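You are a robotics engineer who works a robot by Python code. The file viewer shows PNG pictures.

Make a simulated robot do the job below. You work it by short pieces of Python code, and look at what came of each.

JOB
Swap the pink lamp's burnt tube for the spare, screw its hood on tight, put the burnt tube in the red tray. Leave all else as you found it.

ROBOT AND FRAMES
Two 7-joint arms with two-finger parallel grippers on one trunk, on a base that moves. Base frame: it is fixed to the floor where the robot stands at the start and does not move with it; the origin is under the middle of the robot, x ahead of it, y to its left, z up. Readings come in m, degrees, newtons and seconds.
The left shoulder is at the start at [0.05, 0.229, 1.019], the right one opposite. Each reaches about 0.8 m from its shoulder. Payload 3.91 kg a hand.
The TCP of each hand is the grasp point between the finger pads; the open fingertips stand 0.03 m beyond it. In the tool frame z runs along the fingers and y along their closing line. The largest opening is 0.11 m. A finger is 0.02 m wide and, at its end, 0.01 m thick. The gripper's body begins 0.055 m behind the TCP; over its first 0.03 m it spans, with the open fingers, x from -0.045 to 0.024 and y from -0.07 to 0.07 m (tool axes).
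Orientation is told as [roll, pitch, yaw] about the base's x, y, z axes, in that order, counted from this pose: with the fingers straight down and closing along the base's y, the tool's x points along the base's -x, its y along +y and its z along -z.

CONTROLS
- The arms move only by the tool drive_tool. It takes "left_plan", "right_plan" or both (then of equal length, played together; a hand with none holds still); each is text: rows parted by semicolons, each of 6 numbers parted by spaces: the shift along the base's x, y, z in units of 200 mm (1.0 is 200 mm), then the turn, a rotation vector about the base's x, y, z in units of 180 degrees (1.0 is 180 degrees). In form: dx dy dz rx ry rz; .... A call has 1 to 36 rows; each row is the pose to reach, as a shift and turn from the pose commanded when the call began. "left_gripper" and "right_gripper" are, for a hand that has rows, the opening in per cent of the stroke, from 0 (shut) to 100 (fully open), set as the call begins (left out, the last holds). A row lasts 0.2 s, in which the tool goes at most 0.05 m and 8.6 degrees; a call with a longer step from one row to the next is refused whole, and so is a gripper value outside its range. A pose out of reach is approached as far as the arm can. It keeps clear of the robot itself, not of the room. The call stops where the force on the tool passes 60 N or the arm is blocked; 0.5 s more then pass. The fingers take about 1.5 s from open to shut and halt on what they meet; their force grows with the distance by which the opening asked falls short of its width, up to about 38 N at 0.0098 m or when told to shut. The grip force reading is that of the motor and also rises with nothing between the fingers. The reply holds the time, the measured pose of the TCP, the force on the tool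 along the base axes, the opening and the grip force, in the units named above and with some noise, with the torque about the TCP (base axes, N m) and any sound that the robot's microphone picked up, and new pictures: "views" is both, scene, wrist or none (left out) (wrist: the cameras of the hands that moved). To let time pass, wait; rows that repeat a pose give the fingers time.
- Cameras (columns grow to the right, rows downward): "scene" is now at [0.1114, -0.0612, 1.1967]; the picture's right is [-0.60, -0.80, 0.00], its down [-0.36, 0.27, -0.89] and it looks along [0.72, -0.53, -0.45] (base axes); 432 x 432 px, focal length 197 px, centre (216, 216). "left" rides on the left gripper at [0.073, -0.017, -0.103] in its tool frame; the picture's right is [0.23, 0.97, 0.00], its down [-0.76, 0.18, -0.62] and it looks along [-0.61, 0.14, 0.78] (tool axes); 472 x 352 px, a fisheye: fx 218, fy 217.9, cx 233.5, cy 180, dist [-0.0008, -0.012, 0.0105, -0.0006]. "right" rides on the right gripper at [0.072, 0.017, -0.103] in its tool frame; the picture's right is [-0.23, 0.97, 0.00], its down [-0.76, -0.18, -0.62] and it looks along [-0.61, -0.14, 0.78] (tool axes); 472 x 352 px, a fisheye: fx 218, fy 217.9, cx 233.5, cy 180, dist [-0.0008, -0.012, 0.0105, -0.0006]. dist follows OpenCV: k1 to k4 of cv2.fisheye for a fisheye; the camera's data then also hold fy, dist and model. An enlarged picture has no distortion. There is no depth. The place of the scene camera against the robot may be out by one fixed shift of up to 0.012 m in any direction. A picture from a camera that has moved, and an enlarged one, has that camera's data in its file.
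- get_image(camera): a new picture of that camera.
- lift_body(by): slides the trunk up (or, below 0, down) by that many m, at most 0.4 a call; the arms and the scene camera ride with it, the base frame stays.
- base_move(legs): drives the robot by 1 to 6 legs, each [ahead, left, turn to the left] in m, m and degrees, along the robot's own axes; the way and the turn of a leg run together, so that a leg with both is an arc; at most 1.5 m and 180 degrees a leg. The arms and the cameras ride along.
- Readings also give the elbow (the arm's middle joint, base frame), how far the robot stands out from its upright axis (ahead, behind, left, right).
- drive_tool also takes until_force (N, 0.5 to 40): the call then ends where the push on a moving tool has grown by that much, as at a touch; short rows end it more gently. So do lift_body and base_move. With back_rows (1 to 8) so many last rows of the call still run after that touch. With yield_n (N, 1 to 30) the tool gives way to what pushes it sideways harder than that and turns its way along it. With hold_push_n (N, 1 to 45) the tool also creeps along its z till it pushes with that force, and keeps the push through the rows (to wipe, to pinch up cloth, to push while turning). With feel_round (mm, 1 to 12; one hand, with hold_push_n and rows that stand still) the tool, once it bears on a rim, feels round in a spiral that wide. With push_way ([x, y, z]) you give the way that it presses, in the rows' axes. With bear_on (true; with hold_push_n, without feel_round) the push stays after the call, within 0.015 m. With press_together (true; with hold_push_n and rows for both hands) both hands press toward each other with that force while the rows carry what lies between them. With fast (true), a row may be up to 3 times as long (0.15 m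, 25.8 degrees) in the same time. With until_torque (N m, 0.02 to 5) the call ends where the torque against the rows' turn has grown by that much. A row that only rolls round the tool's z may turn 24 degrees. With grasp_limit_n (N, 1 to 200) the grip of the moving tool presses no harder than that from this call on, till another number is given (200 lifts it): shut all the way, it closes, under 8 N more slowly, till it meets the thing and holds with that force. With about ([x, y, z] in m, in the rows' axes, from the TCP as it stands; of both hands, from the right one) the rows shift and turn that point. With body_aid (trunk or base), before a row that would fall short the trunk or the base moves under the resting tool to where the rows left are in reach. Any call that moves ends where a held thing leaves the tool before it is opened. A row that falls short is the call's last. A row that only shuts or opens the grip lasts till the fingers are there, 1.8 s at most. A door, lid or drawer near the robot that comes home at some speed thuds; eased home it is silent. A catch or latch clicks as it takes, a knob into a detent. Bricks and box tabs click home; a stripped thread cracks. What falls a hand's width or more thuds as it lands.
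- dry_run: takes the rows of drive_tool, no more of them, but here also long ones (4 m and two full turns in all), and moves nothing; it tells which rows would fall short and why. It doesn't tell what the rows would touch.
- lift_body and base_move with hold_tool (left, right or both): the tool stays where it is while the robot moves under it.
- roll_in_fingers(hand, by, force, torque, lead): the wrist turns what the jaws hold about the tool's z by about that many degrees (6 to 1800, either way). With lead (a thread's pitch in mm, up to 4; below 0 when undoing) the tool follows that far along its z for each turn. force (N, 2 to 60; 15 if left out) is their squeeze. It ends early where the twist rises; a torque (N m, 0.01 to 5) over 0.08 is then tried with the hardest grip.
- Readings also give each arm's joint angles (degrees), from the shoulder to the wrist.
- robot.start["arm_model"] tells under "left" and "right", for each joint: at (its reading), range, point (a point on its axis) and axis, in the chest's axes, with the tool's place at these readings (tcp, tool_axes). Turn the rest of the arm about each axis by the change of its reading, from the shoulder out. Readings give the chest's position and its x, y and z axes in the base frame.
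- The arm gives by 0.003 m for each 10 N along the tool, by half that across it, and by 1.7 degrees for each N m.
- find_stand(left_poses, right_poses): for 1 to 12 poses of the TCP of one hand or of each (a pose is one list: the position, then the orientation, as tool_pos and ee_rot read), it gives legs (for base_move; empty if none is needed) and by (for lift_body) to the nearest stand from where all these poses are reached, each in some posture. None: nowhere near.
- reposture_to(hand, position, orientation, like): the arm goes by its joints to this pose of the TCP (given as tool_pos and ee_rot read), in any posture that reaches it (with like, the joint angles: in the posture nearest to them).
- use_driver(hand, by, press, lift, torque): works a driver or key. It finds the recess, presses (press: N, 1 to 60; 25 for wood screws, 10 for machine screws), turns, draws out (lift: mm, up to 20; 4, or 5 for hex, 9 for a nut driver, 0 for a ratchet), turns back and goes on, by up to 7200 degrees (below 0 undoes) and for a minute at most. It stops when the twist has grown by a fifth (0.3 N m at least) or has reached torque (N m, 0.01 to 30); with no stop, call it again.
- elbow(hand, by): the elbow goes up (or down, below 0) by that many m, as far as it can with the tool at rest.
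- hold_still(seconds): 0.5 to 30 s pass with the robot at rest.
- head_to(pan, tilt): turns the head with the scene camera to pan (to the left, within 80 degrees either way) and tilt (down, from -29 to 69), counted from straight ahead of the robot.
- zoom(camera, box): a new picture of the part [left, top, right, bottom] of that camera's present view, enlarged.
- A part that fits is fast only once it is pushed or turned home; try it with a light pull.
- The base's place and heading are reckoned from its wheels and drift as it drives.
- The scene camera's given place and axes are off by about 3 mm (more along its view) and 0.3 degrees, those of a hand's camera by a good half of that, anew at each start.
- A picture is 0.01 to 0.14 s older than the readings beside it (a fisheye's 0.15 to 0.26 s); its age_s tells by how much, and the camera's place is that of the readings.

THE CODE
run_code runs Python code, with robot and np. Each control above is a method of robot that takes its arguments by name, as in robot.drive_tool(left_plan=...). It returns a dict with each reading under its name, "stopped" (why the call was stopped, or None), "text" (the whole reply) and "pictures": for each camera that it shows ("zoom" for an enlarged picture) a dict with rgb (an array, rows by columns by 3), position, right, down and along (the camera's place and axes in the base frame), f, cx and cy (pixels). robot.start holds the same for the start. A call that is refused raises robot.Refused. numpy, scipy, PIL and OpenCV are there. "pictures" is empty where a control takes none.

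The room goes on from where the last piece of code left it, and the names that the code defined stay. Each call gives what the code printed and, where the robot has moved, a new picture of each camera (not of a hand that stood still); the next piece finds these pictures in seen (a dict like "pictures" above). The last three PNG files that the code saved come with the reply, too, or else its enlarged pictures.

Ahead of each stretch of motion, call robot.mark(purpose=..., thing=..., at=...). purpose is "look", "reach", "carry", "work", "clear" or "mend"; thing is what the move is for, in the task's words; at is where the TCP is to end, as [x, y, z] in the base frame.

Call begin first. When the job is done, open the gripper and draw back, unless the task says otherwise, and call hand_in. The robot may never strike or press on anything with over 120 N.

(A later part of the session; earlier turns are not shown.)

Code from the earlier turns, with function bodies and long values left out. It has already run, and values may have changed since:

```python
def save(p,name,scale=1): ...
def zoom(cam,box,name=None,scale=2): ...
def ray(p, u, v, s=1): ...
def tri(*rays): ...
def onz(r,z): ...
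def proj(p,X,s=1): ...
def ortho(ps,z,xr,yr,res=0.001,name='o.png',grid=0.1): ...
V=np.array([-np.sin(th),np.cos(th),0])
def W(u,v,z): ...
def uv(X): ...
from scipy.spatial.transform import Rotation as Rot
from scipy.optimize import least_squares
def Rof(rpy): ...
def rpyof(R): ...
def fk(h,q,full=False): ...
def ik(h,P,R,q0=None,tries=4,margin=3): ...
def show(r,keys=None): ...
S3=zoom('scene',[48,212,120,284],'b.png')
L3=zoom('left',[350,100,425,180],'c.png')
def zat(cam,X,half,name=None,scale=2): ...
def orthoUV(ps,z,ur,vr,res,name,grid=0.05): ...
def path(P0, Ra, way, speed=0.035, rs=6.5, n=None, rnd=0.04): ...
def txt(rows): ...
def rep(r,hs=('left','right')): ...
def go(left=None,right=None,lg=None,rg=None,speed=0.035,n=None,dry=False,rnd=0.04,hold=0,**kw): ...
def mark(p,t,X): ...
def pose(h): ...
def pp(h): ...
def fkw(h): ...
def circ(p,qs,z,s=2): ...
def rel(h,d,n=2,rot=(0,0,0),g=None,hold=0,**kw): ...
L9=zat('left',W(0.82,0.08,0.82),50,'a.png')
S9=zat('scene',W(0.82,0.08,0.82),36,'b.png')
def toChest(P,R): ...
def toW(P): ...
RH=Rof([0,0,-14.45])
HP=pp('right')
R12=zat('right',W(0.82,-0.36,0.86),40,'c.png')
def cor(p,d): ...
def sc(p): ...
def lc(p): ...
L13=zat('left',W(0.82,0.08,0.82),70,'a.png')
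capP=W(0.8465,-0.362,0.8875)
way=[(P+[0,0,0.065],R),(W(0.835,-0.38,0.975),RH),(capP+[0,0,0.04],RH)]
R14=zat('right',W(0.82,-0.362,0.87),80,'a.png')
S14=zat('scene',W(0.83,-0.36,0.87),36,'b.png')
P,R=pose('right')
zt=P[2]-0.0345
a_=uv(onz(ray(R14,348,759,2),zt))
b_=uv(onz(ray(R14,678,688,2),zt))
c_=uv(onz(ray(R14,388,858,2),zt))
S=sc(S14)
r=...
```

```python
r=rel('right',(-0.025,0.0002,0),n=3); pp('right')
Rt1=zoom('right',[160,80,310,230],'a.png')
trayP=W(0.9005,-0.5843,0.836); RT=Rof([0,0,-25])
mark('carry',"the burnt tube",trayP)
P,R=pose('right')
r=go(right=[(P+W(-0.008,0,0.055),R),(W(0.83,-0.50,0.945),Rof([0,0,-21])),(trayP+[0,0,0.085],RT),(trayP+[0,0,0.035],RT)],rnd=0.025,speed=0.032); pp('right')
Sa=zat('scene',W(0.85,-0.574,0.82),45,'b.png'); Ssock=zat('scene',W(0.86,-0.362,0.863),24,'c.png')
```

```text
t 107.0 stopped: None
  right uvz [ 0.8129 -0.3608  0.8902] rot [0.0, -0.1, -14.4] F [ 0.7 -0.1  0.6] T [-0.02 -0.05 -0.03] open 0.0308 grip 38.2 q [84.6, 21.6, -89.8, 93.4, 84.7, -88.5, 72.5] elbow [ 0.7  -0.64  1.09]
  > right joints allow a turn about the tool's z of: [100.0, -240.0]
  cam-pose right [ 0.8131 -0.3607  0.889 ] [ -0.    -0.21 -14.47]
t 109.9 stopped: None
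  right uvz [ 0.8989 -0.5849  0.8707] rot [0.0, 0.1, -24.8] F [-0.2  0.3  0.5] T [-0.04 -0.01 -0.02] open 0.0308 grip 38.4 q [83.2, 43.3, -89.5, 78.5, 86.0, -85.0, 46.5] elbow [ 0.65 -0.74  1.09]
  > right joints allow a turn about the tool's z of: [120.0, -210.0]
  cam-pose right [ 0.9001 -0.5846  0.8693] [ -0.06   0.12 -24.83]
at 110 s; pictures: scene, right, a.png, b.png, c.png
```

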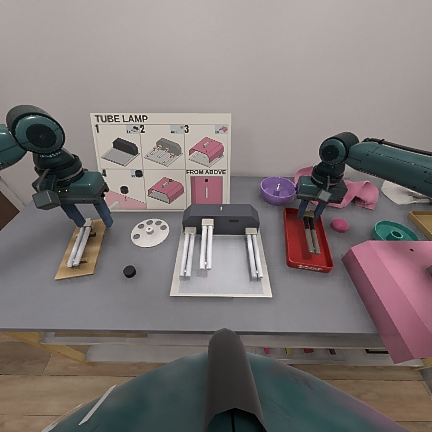

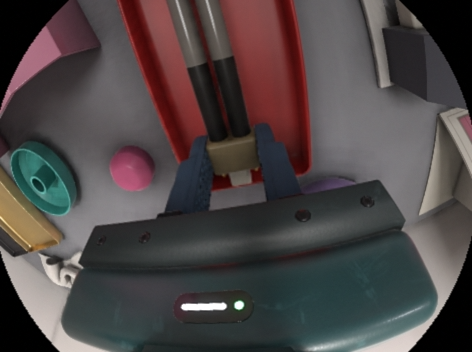

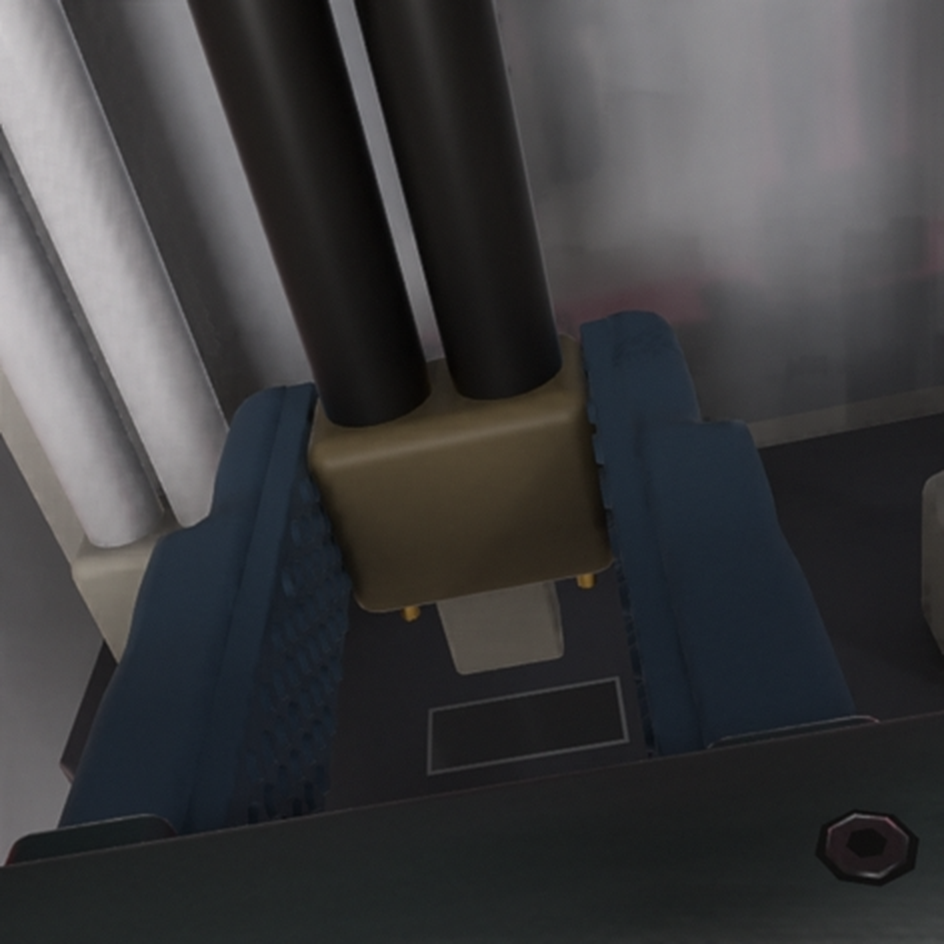

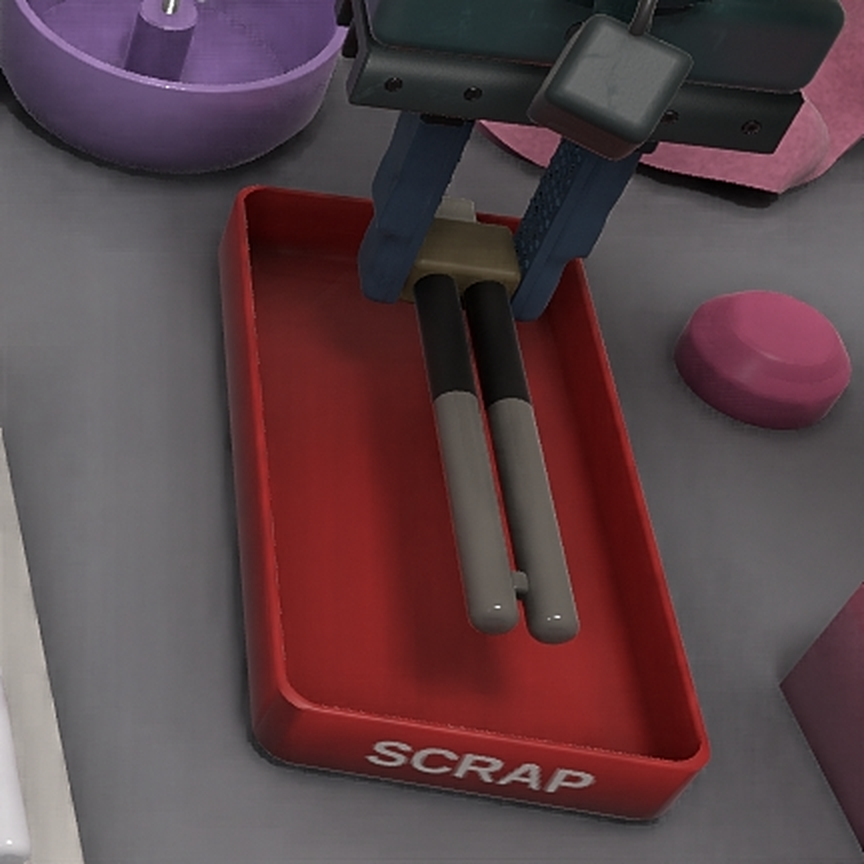

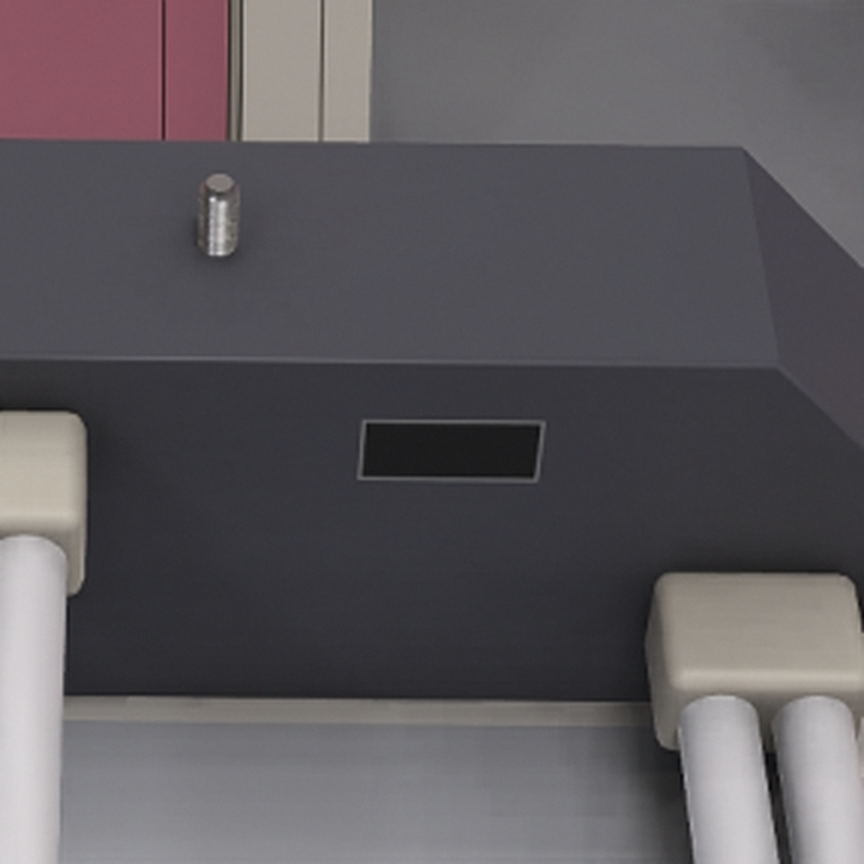

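```python
r=rel('right',(0,0,-0.024),n=3,rot=(-0.28,-1.45,0))
r=rel('right',(0,0,-0.018),n=8,until_force=2.5); pp('right')
Sa=zat('scene',W(0.85,-0.574,0.82),45,'b.png')
S=sc(S3); Lq=lc(L3)
for n,rs in {'bridge':(ray(S,313,587,2),ray(lc(L13),395,259,2),ray(lc(L9),620,219,2)),'post top end':(ray(S,490,81,2),ray(Lq,250,776,2)),'cap TBL':(ray(S,408,121,2),ray(Lq,311,752,2)),'cap TFL':(ray(S,381,181,2),ray(Lq,343,705,2)),'board FL':(ray(S,84,816,2),ray(Lq,628,291,2),ray(lc(L13),636,53,2))}.items():
    x,e=tri(*rs); print(n,uv(x),np.round(e,4))
for q in [(333,205),(240,590),(480,200),(319,705)]: print(uv(onz(ray(lc(L13),*q,2),0.822)))
for q in [(408,121),(530,107),(381,181),(512,166),(490,81)]: print(uv(onz(ray(S,*q,2),0.832)))
```

```text
t 110.9 stopped: None
  right uvz [ 0.9008 -0.5831  0.8476] rot [0.3, -1.5, -24.9] F [-0.1  0.4 -0.2] T [-0.04 -0.02  0.01] open 0.0308 grip 38.1 q [80.7, 43.5, -89.9, 79.2, 83.6, -81.4, 47.3] elbow [ 0.64 -0.74  1.08]
  > right joints allow a turn about the tool's z of: [120.0, -220.0]
t 113.0 stopped: stopped in row 8 (right hand): the force on the tool changed by as much as was asked; the commanded pose now lies on the row's line, as far along as the tool got
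  right uvz [ 0.9014 -0.5828  0.8341] rot [0.3, -1.5, -24.8] F [-0.  -0.2  0.1] T [-0.01 -0.    0.  ] open 0.0308 grip 38.3 q [79.2, 43.0, -89.9, 78.1, 82.8, -80.0, 46.8] elbow [ 0.64 -0.74  1.07]
  > right joints allow a turn about the tool's z of: [120.0, -220.0]
  > stopped in row 8 (right hand): the force on the tool changed by as much as was asked; the commanded pose now lies on the row's line, as far along as the tool got
  cam-pose right [ 0.9007 -0.5852  0.8341] [  0.35  -1.52 -24.97]
bridge [0.7569 0.0552 0.8243] [0.0023 0.0017 0.0009]
post top end [0.9062 0.0867 0.8264] [0.0007 0.0007]
cap TBL [0.8884 0.0978 0.8302] [0.0005 0.0005]
cap TFL [0.8661 0.0924 0.8318] [0.001 0.001]
board FL [0.7138 0.0921 0.8039] [0.0018 0.0002 0.0018]
[0.7512 0.0375 0.822 ]
[0.8363 0.0537 0.822 ]
[0.7438 0.0655 0.822 ]
[0.8643 0.0884 0.822 ]
[0.8872 0.0968 0.832 ]
[0.8922 0.068  0.832 ]
[0.8669 0.0936 0.832 ]
[0.872  0.0634 0.832 ]
[0.9014 0.0825 0.832 ]
at 113 s; pictures: scene, right, b.png
```

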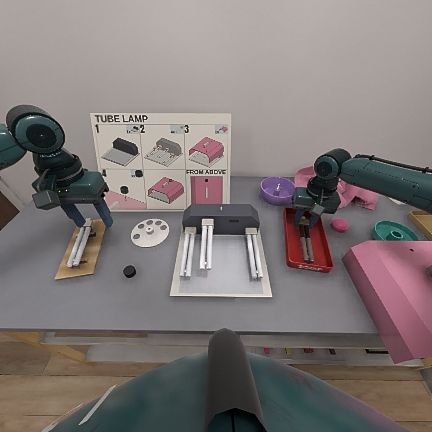

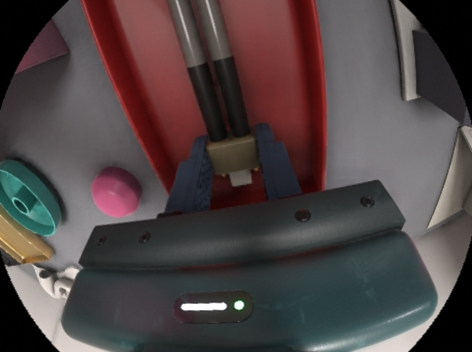

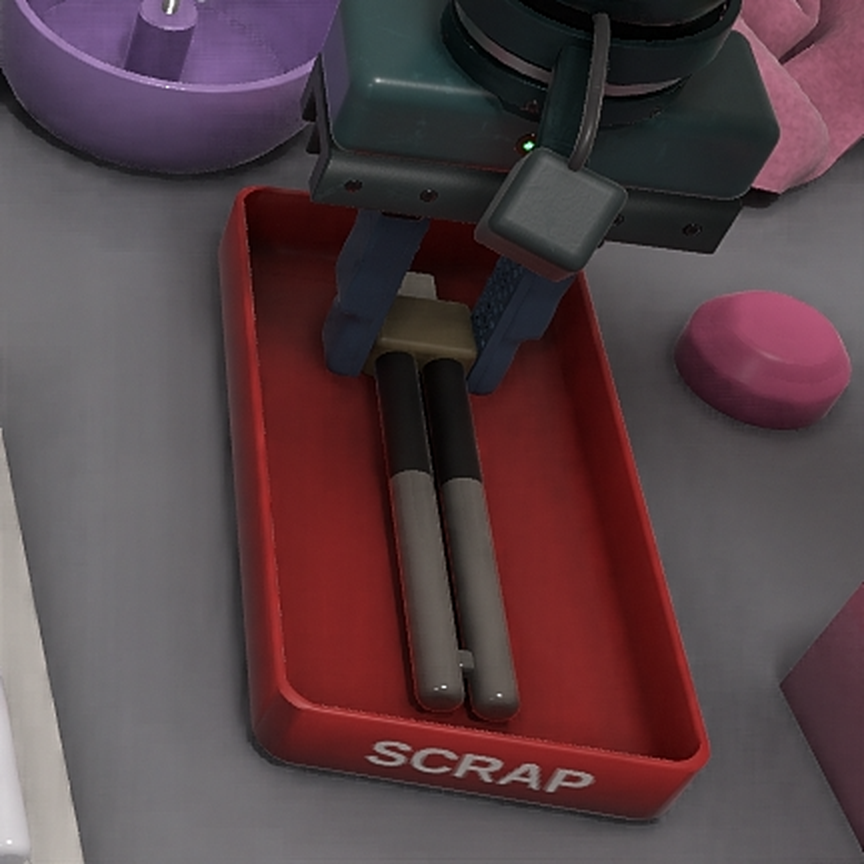

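```python
mark('clear',"the burnt tube",W(0.84,-0.585,0.95))
r=rel('right',(0,0,0),n=1,g=44)
spP=W(0.8790,0.0805,0.8475); RS=Rof([0,0,-3.2])
mark('reach',"the spare tube",spP)
P,R=pose('right')
r=go(right=[(P+[0,0,0.07],R),(W(0.84,-0.585,0.95),RH)],left=[(spP+[0,0,0.08],RS),(spP+[0,0,0.04],RS)],lg=46,speed=0.03); pp('left')
L15=zat('left',spP+[-0.025,0,-0.015],80,'a.png'); L16=zoom('left',[190,0,330,140],'b.png'); Sa=zat('scene',W(0.85,-0.574,0.82),45,'c.png')
```

```text
t 113.7 stopped: None
  right uvz [ 0.9013 -0.5828  0.8342] rot [0.3, -1.5, -24.8] F [-0.7  0.2  0.3] T [-0.02 -0.   -0.01] open 0.0489 grip 0.1 q [79.2, 43.0, -89.9, 78.1, 82.8, -80.0, 46.8] elbow [ 0.64 -0.74  1.07]
  > left_mean force: [-0.03, 0.04, 0.05]
  > right_mean force: [0.21, 0.23, 0.38]
  > right joints allow a turn about the tool's z of: [120.0, -220.0]
t 115.7 stopped: None
  left uvz [0.8785 0.0794 0.8873] rot [-0.2, -0.3, -3.3] F [-0.9  0.7  0.2] T [-0.02 -0.   -0.01] open 0.0508 grip 0.0 q [75.7, 56.2, -75.2, 76.9, 81.7, -90.6, 30.0] elbow [0.59 0.16 1.08]
  right uvz [ 0.8397 -0.5814  0.9488] rot [-0.2, 0.2, -14.5] F [-0.4 -0.3  0.1] T [0.02 0.01 0.01] open 0.0489 grip 0.0 q [90.2, 52.5, -86.3, 96.6, 90.6, -94.1, 45.0] elbow [ 0.61 -0.78  1.12]
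  > left joints allow a turn about the tool's z of: [200.0, -140.0]
  > right joints allow a turn about the tool's z of: [120.0, -210.0]
  cam-pose left [0.8792 0.0802 0.8887] [-0.28 -0.29 -3.29]
at 116 s; pictures: scene, right, left, a.png, b.png, c.png
```

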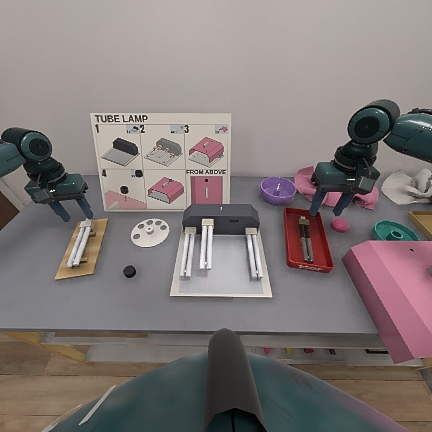

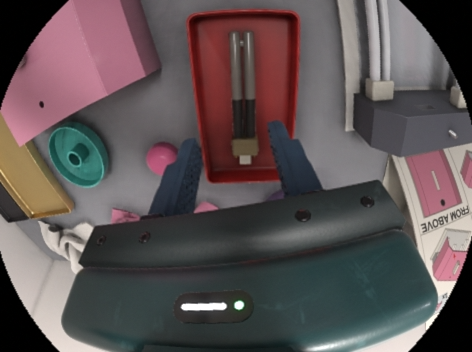

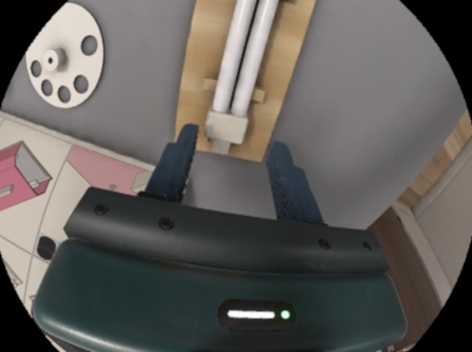

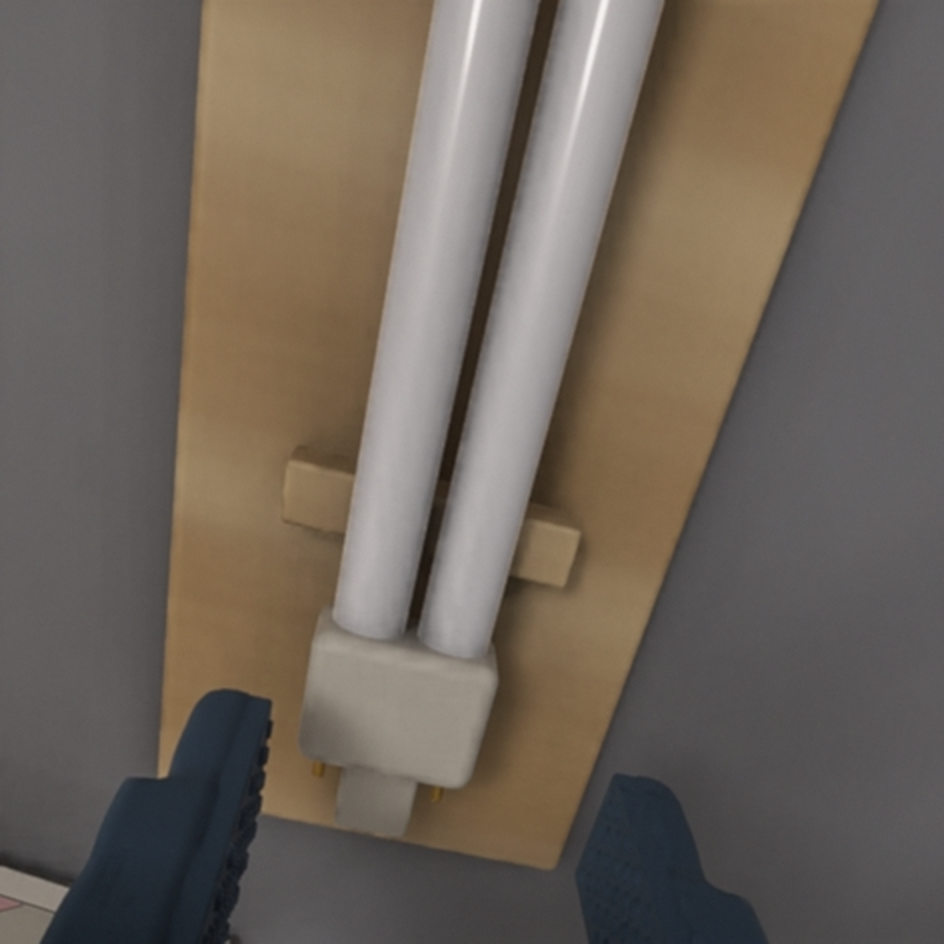

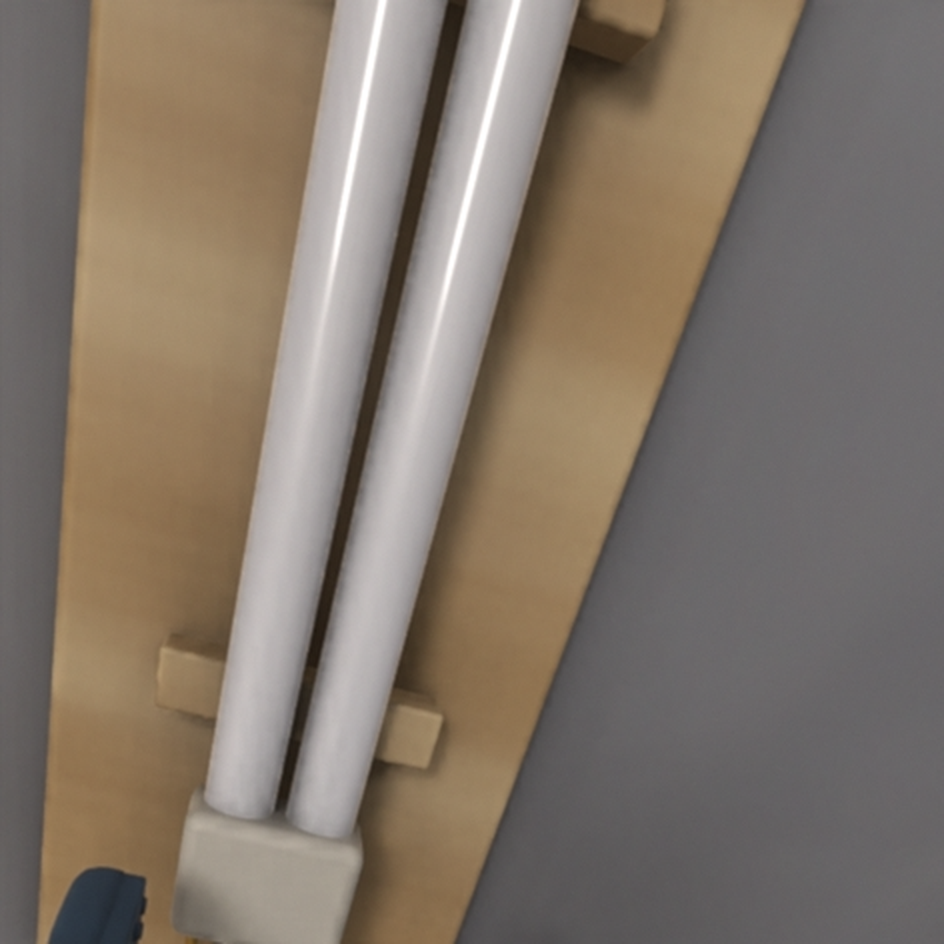

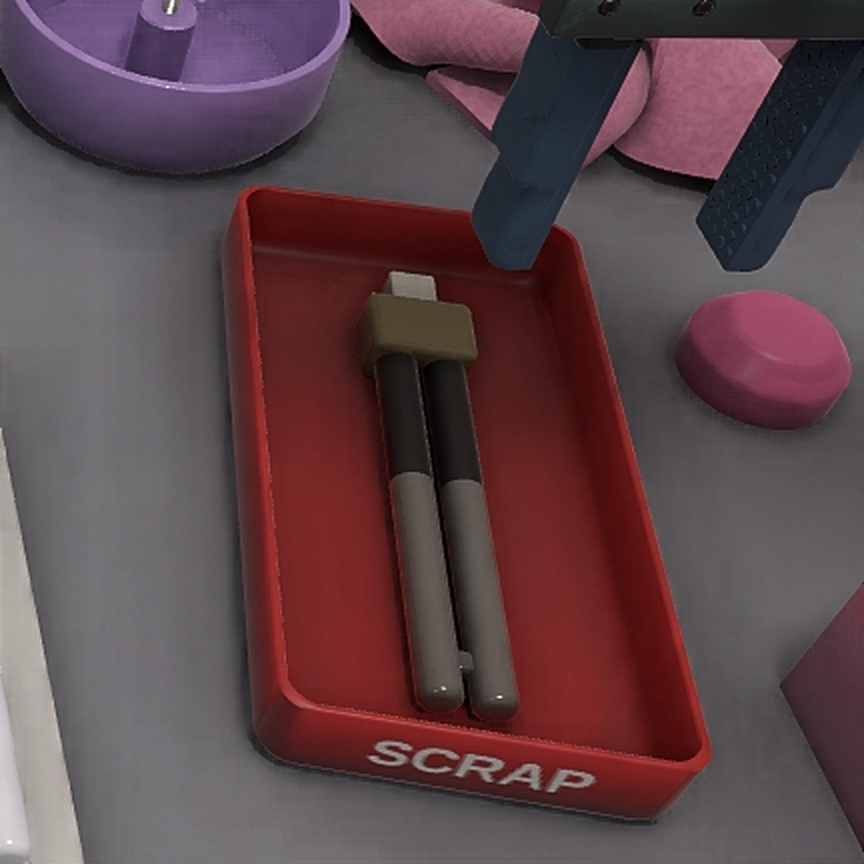

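```python
P,R=pose('left'); Lq=lc(L15); zt=P[2]-0.0345
a_=uv(onz(ray(Lq,271,701,2),zt)); b_=uv(onz(ray(Lq,616,774,2),zt)); c_=uv(onz(ray(Lq,576,875,2),zt)); FC=(a_+c_)/2; print(a_,b_,c_,FC,np.linalg.norm(a_-b_),'yaw',np.degrees(np.arctan2(a_[0]-b_[0],b_[1]-a_[1])))
for z in (0.828,0.832,0.836):
    E={n:uv(onz(ray(Lq,*q,2),z)) for n,q in dict(r=(307,692),l=(485,725),far=(385,772),near=(405,643)).items()}
    print(z,E,np.linalg.norm(E['r']-E['l']))
print('burnt ref w',np.linalg.norm(onz(ray(R14,439,740,2),0.8725)-onz(ray(R14,617,700,2),0.8725)))
g1=uv(onz(ray(lc(L16),457,0,2),0.822)); g2=uv(onz(ray(lc(L16),285,790,2),0.822)); print(g1,g2,np.degrees(np.arctan2(g2[1]-g1[1],g2[0]-g1[0])))
for n,rs in {'post':(ray(Lq,369,833,2),ray(sc(S3),490,81,2),ray(lc(L3),250,776,2)),'pin':(ray(Lq,318,775,2),ray(sc(S9),634,188,2)),'board BL':(ray(Lq,556,868,2),ray(sc(S3),366,127,2),ray(lc(L3),302,775,2))}.items():
    x,e=tri(*rs); print(n,uv(x),np.round(e,4))
```

```text
[0.8763 0.0507 0.8542] [0.8656 0.1056 0.8542] [0.8855 0.1094 0.8542] [0.8809 0.0801 0.8542] 0.05593173859202862 yaw 11.06297976573663
0.828 {'r': array([0.8848, 0.0566, 0.828 ]), 'l': array([0.8774, 0.0889, 0.828 ]), 'far': array([0.8941, 0.0757, 0.828 ]), 'near': array([0.8691, 0.0693, 0.828 ])} 0.03317918272662309
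0.832 {'r': array([0.8829, 0.0564, 0.832 ]), 'l': array([0.8758, 0.088 , 0.832 ]), 'far': array([0.892, 0.075, 0.832]), 'near': array([0.8677, 0.0688, 0.832 ])} 0.03237678411171083
0.836 {'r': array([0.8811, 0.0562, 0.836 ]), 'l': array([0.8741, 0.087 , 0.836 ]), 'far': array([0.8899, 0.0743, 0.836 ]), 'near': array([0.8662, 0.0683, 0.836 ])} 0.03157438549679849
burnt ref w 0.031951069358944414
[0.7689 0.0507 0.822 ] [0.8648 0.0695 0.822 ] 11.097878707255523
post [0.9017 0.0781 0.8346] [0.0026 0.0034 0.0011]
pin [0.8952 0.0648 0.8314] [0.0027 0.0027]
board BL [0.9077 0.125  0.8105] [0.0027 0.0031 0.0005]
at 116 s; pictures: none, as the robot has not moved
```

```python
RS=Rof([0,0,-3.25])
T=P+W(-0.0017,-0.0070,-0.0412)
mark('reach',"the spare tube",T)
r=go(left=[(T+[0,0,0.024],RS),(T,RS)],n=6,rnd=0.008); pp('left')
Lt0=zoom('left',[160,80,310,230],'a.png'); Sx=zat('scene',W(0.86,0.075,0.83),30,'b.png')
```

```text
t 117.3 stopped: None
  left uvz [0.8776 0.0723 0.8452] rot [-0.1, 0.3, -3.3] F [0.1 0.3 0.6] T [-0.02 -0.   -0.03] open 0.0508 grip 0.1 q [71.3, 54.9, -75.9, 76.0, 80.2, -86.2, 30.6] elbow [0.59 0.15 1.06]
  > left joints allow a turn about the tool's z of: [200.0, -140.0]
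  cam-pose left [0.8772 0.0732 0.8469] [-0.01  0.24 -3.29]
at 117 s; pictures: scene, left, a.png, b.png
```

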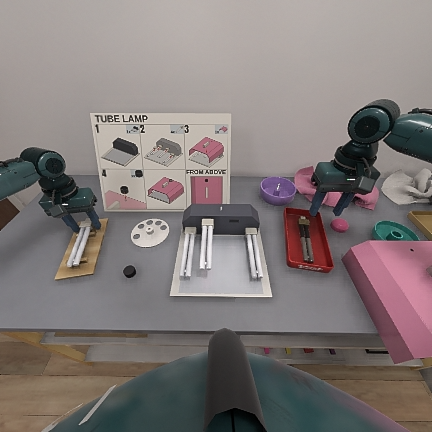

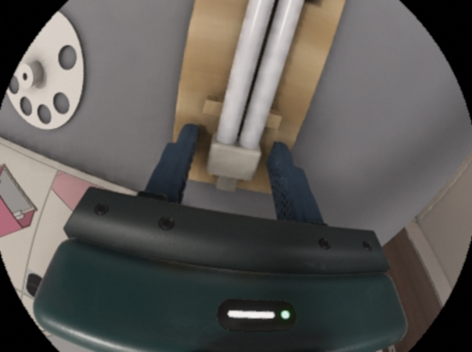

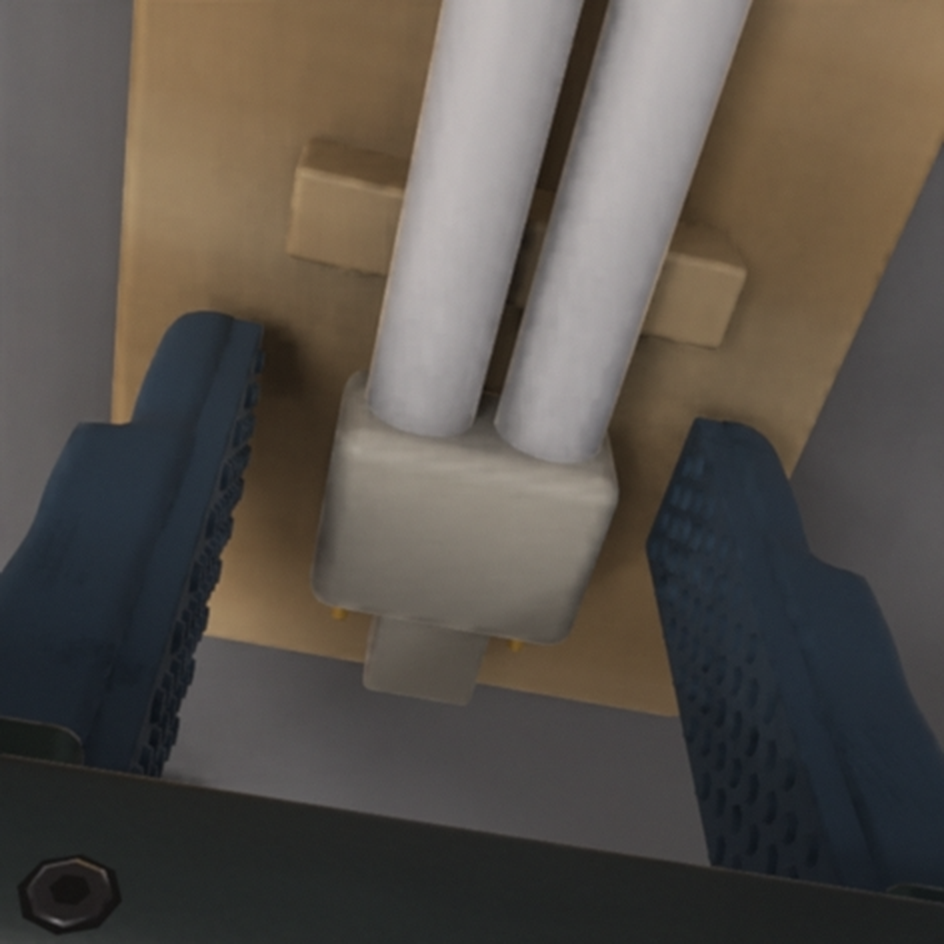

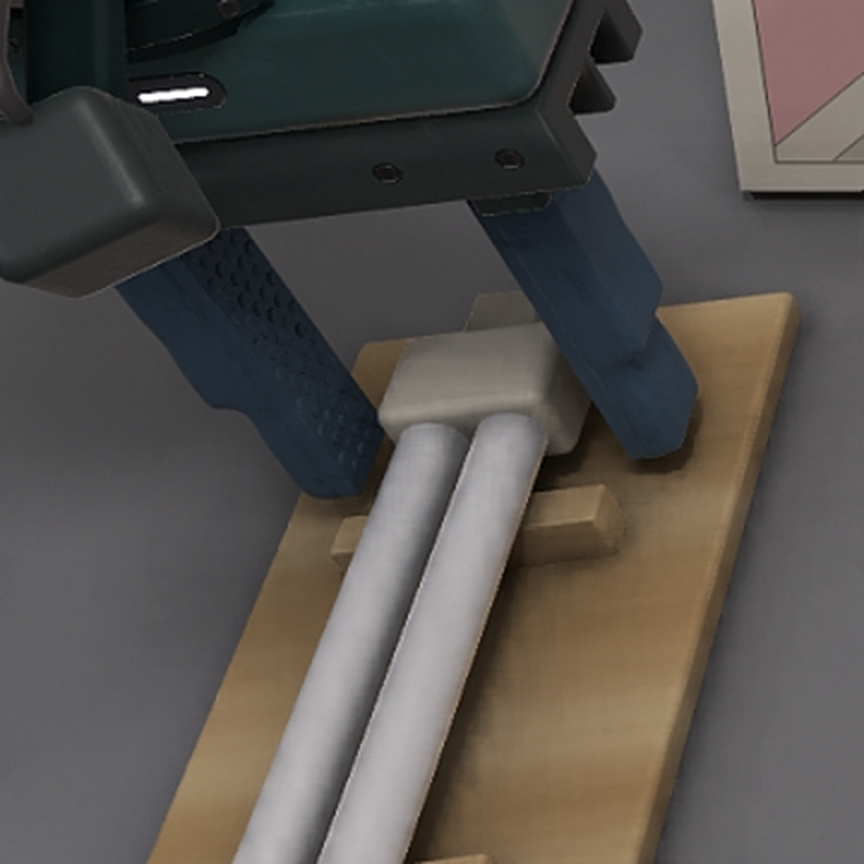

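```python
r=rel('left',(0,0,0),n=1,g=0); SG=pp('left')
Lt1=zoom('left',[160,80,310,230])
pre=W(0.815,-0.3613,0.8865)
RI=Rot.from_euler('z',-14.48-rpyof(SG[1])[2],degrees=True).as_matrix()@SG[1]
way=[(SG[0]+[0,0,0.07],SG[1]),(W(0.82,-0.15,0.95),RI),(W(0.812,-0.3613,0.95),RI),(pre,RI)]
go(left=way+[(pre+W(0.035,0,0),RI)],dry=True)
mark('carry',"the spare tube",W(0.8445,-0.3615,0.8865))
r=go(left=way,rnd=0.03,speed=0.032); pp('left')
Lt2=zoom('left',[160,80,310,230],'a.png'); Sx=zat('scene',W(0.83,-0.36,0.87),36,'b.png'); Rx=zat('right',W(0.84,-0.36,0.865),36,'c.png')
```

```text
t 118.1 stopped: None
  left uvz [0.8776 0.0725 0.845 ] rot [-0.1, 0.3, -3.3] F [-0.1  0.3  0.3] T [ 0.03 -0.02  0.  ] open 0.0307 grip 38.0 q [71.2, 54.9, -75.9, 76.0, 80.2, -86.2, 30.5] elbow [0.59 0.15 1.06]
  > left_mean force: [-0.12, -0.12, -0.05]
  > right_mean force: [-0.14, -0.16, 0.11]
  > left joints allow a turn about the tool's z of: [200.0, -140.0]
  cam-pose left [0.8772 0.0733 0.8467] [-0.01  0.22 -3.28]
every row is in reach
t 122.5 stopped: None
  left uvz [ 0.8162 -0.3615  0.8841] rot [0.1, 0.1, -14.3] F [-0.4 -0.5 -0.2] T [-0.02 -0.01 -0.01] open 0.0307 grip 38.0 q [78.3, 4.4, -82.2, 79.1, 77.3, -94.6, 72.9] elbow [ 0.71 -0.08  1.06]
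  > left joints allow a turn about the tool's z of: [240.0, -100.0]
  cam-pose left [ 0.815  -0.3616  0.8854] [  0.21   0.21 -14.26]
at 123 s; pictures: scene, left, a.png, b.png, c.png
```

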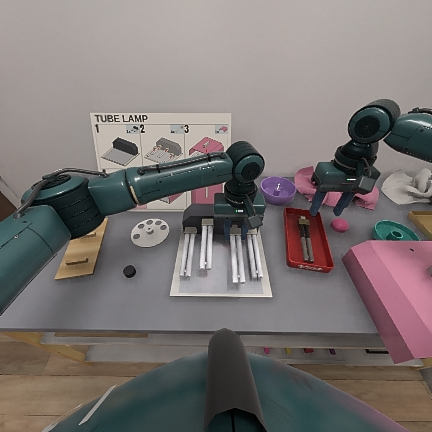

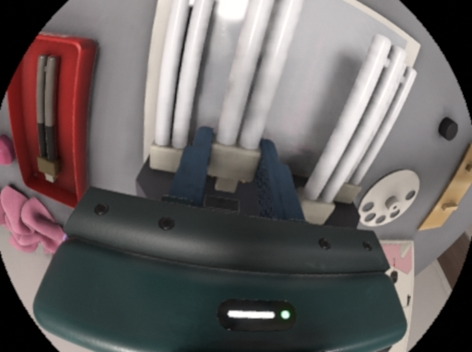

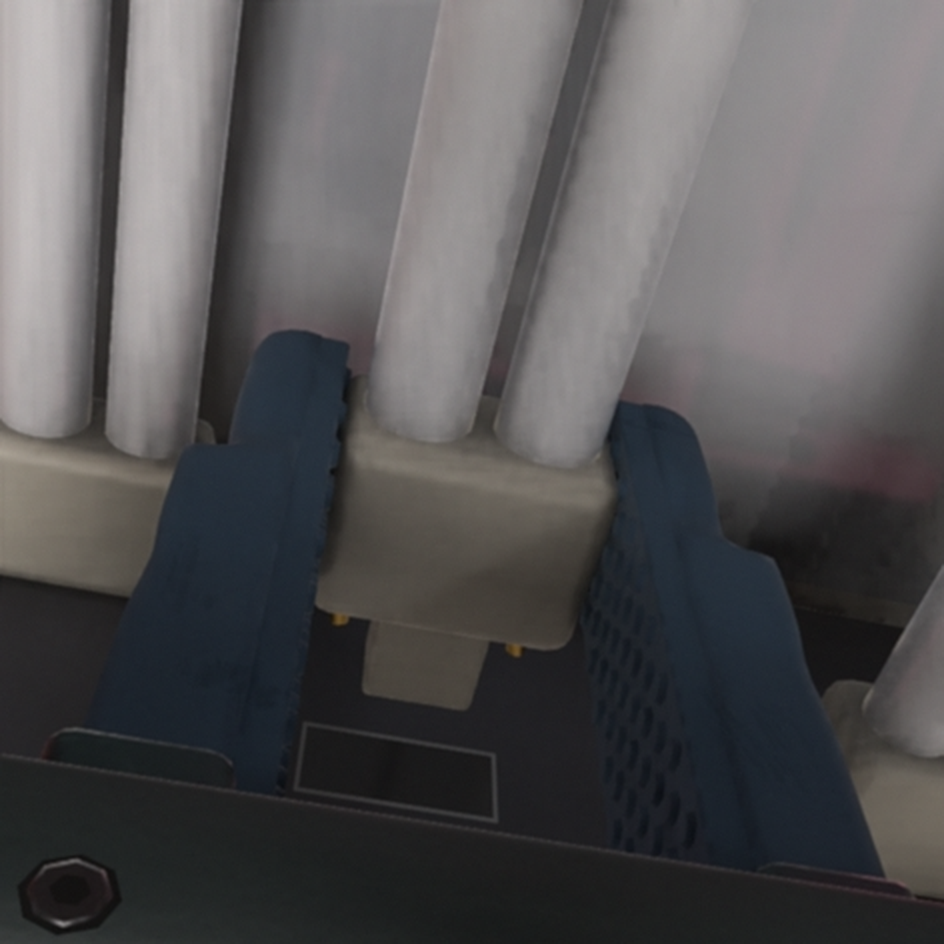

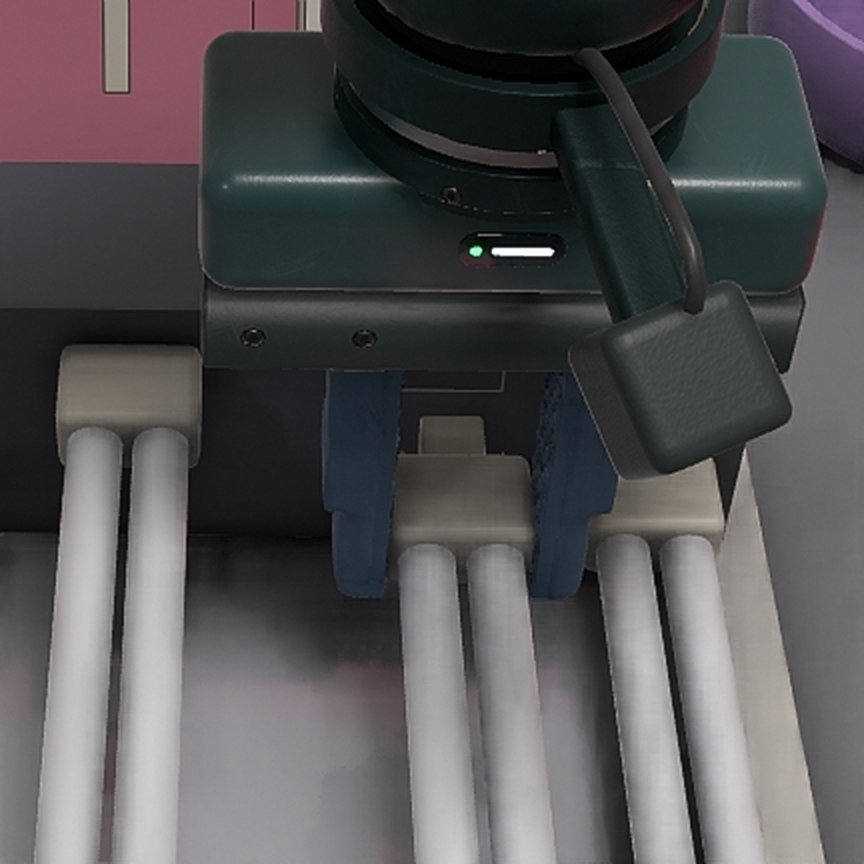

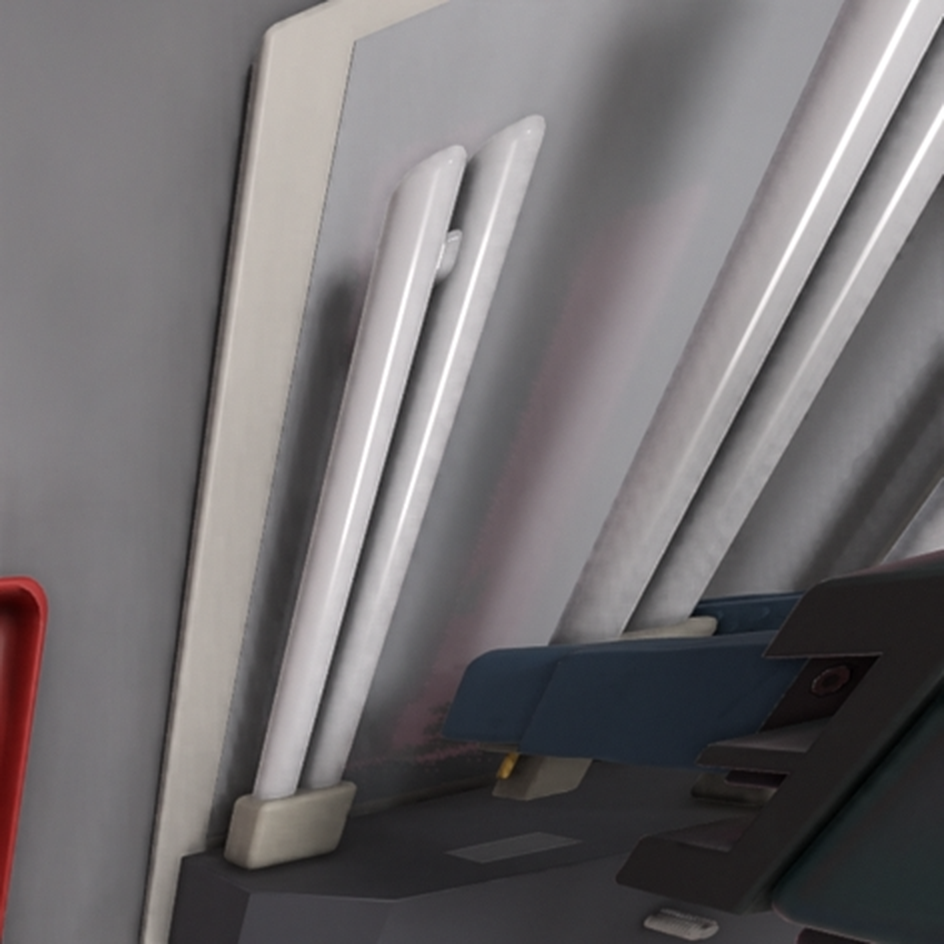

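```python
def bright(p,name,g=0.55,scale=2):
    save((255*(p['rgb']/255.)**g).astype(np.uint8),name,scale)
X=W(0.850,-0.3617,0.864)
La=zat('left',X,30); Sb=zat('scene',X,12); Rb=zat('right',X,14)
bright(La,'a.png');bright(Sb,'b.png');bright(Rb,'c.png')
```

```text
at 123 s; pictures: a.png, b.png, c.png
```

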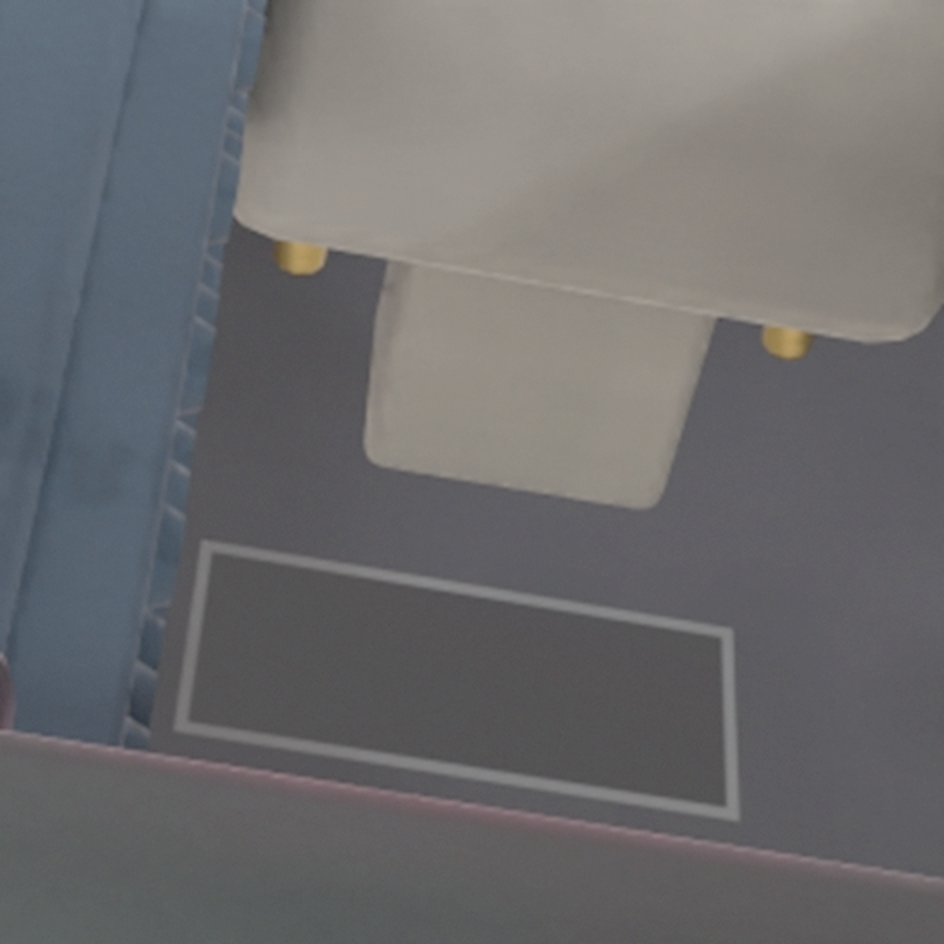

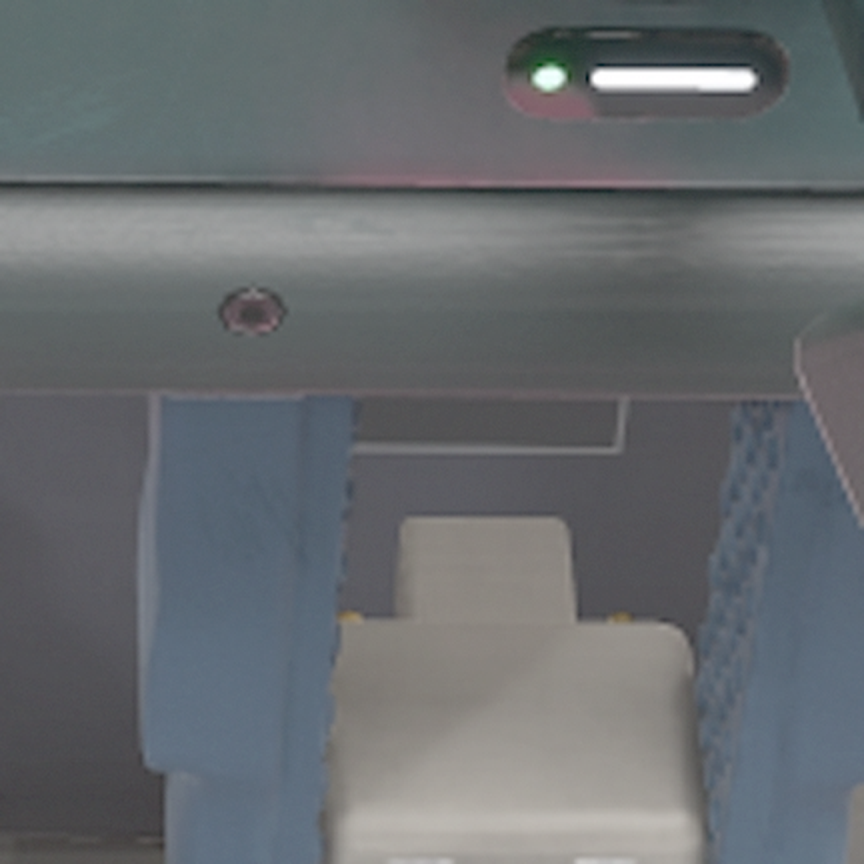

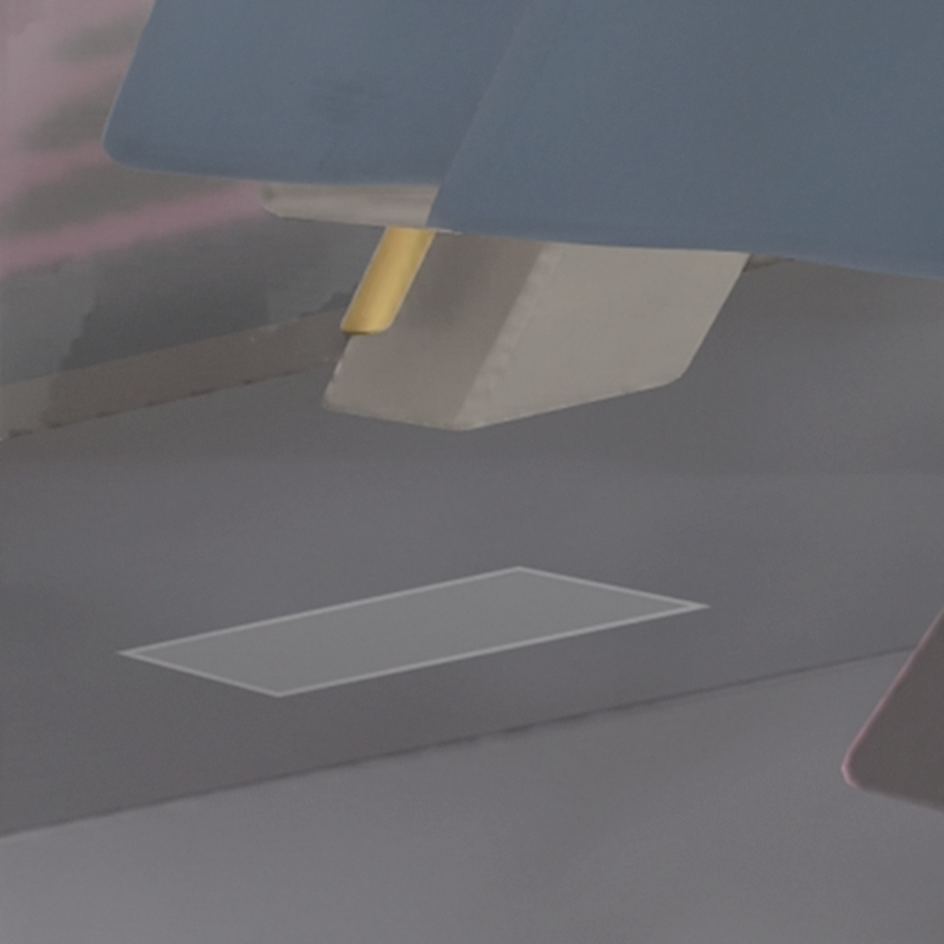

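```python
sk={'BR':((201,539),(115,654),(539,483),(429,709)),'BL':((733,628),(519,565),(357,480),(621,677)),'TR':((174,730),(278,698),(546,421),(427,775)),'TL':((740,821),(713,607),(362,419),(628,742))}
SK={}
for n,(l,r_,s,t) in sk.items():
    x,e=tri(ray(lc(La),*l,2),ray(Rb,*r_,2),ray(sc(Ssock),*s,2),ray(Rt1,*t,2)); SK[n]=x; print(n,uv(x),np.round(e,4))
SC=np.mean(list(SK.values()),0); print('socket',uv(SC))
def align(p,obs):
    s=least_squares(lambda t:np.concatenate([np.cross(X-ray(p,*q,2)[0]-t,ray(p,*q,2)[1]) for X,q in obs]+[t*0.1]),np.zeros(3))
    return cor(p,uv(s.x))
La2=align(lc(La),[(SK[n],sk[n][0]) for n in sk]); Rb2=align(Rb,[(SK[n],sk[n][1]) for n in sk]); Sb2=align(sc(Sb),[(SK['BR'],(622,455))])
PT={}
for n,(l,r_,s) in {'TR':((368,463),(468,432),(566,518)),'TL':((655,511),(682,380),(403,516)),'pinR':((300,260),(364,329),(620,623))}.items():
    x,e=tri(ray(La2,*l,2),ray(Rb2,*r_,2),ray(Sb2,*s,2)); PT[n]=x; print('post',n,uv(x),np.round(e,4))
x,e=tri(ray(La2,786,344,2),ray(Sb2,347,621,2)); print('pinL',uv(x),e)
o,d=ray(Rb2,320,406,2); t=(PT['TR']@V-o@V)/(d@V); print('post BR',uv(o+t*d))
Sfull=zoom('scene',[162,188,280,306],'a.png'); Rfull=zat('right',W(0.75,-0.36,0.863),50,'b.png')
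```

```text
BR [ 0.8577 -0.3759  0.8604] [0.0024 0.0006 0.0006 0.0024]
BL [ 0.8582 -0.3475  0.8601] [0.0023 0.0004 0.0004 0.0022]
TR [ 0.8577 -0.3759  0.874 ] [0.0024 0.0006 0.0004 0.0025]
TL [ 0.8581 -0.3477  0.8739] [0.0023 0.0005 0.0004 0.0025]
socket [ 0.8579 -0.3618  0.8671]
post TR [ 0.8414 -0.3691  0.8709] [0.0004 0.0006 0.0007]
post TL [ 0.8417 -0.3554  0.8705] [0.0004 0.0003 0.0005]
post pinR [ 0.8345 -0.3737  0.8653] [0.0005 0.0004 0.0007]
pinL [ 0.8364 -0.3505  0.8627] [0.0003207636418512429, 0.00032076364185116066]
post BR [ 0.8415 -0.3691  0.8607]
at 123 s; pictures: a.png, b.png
```

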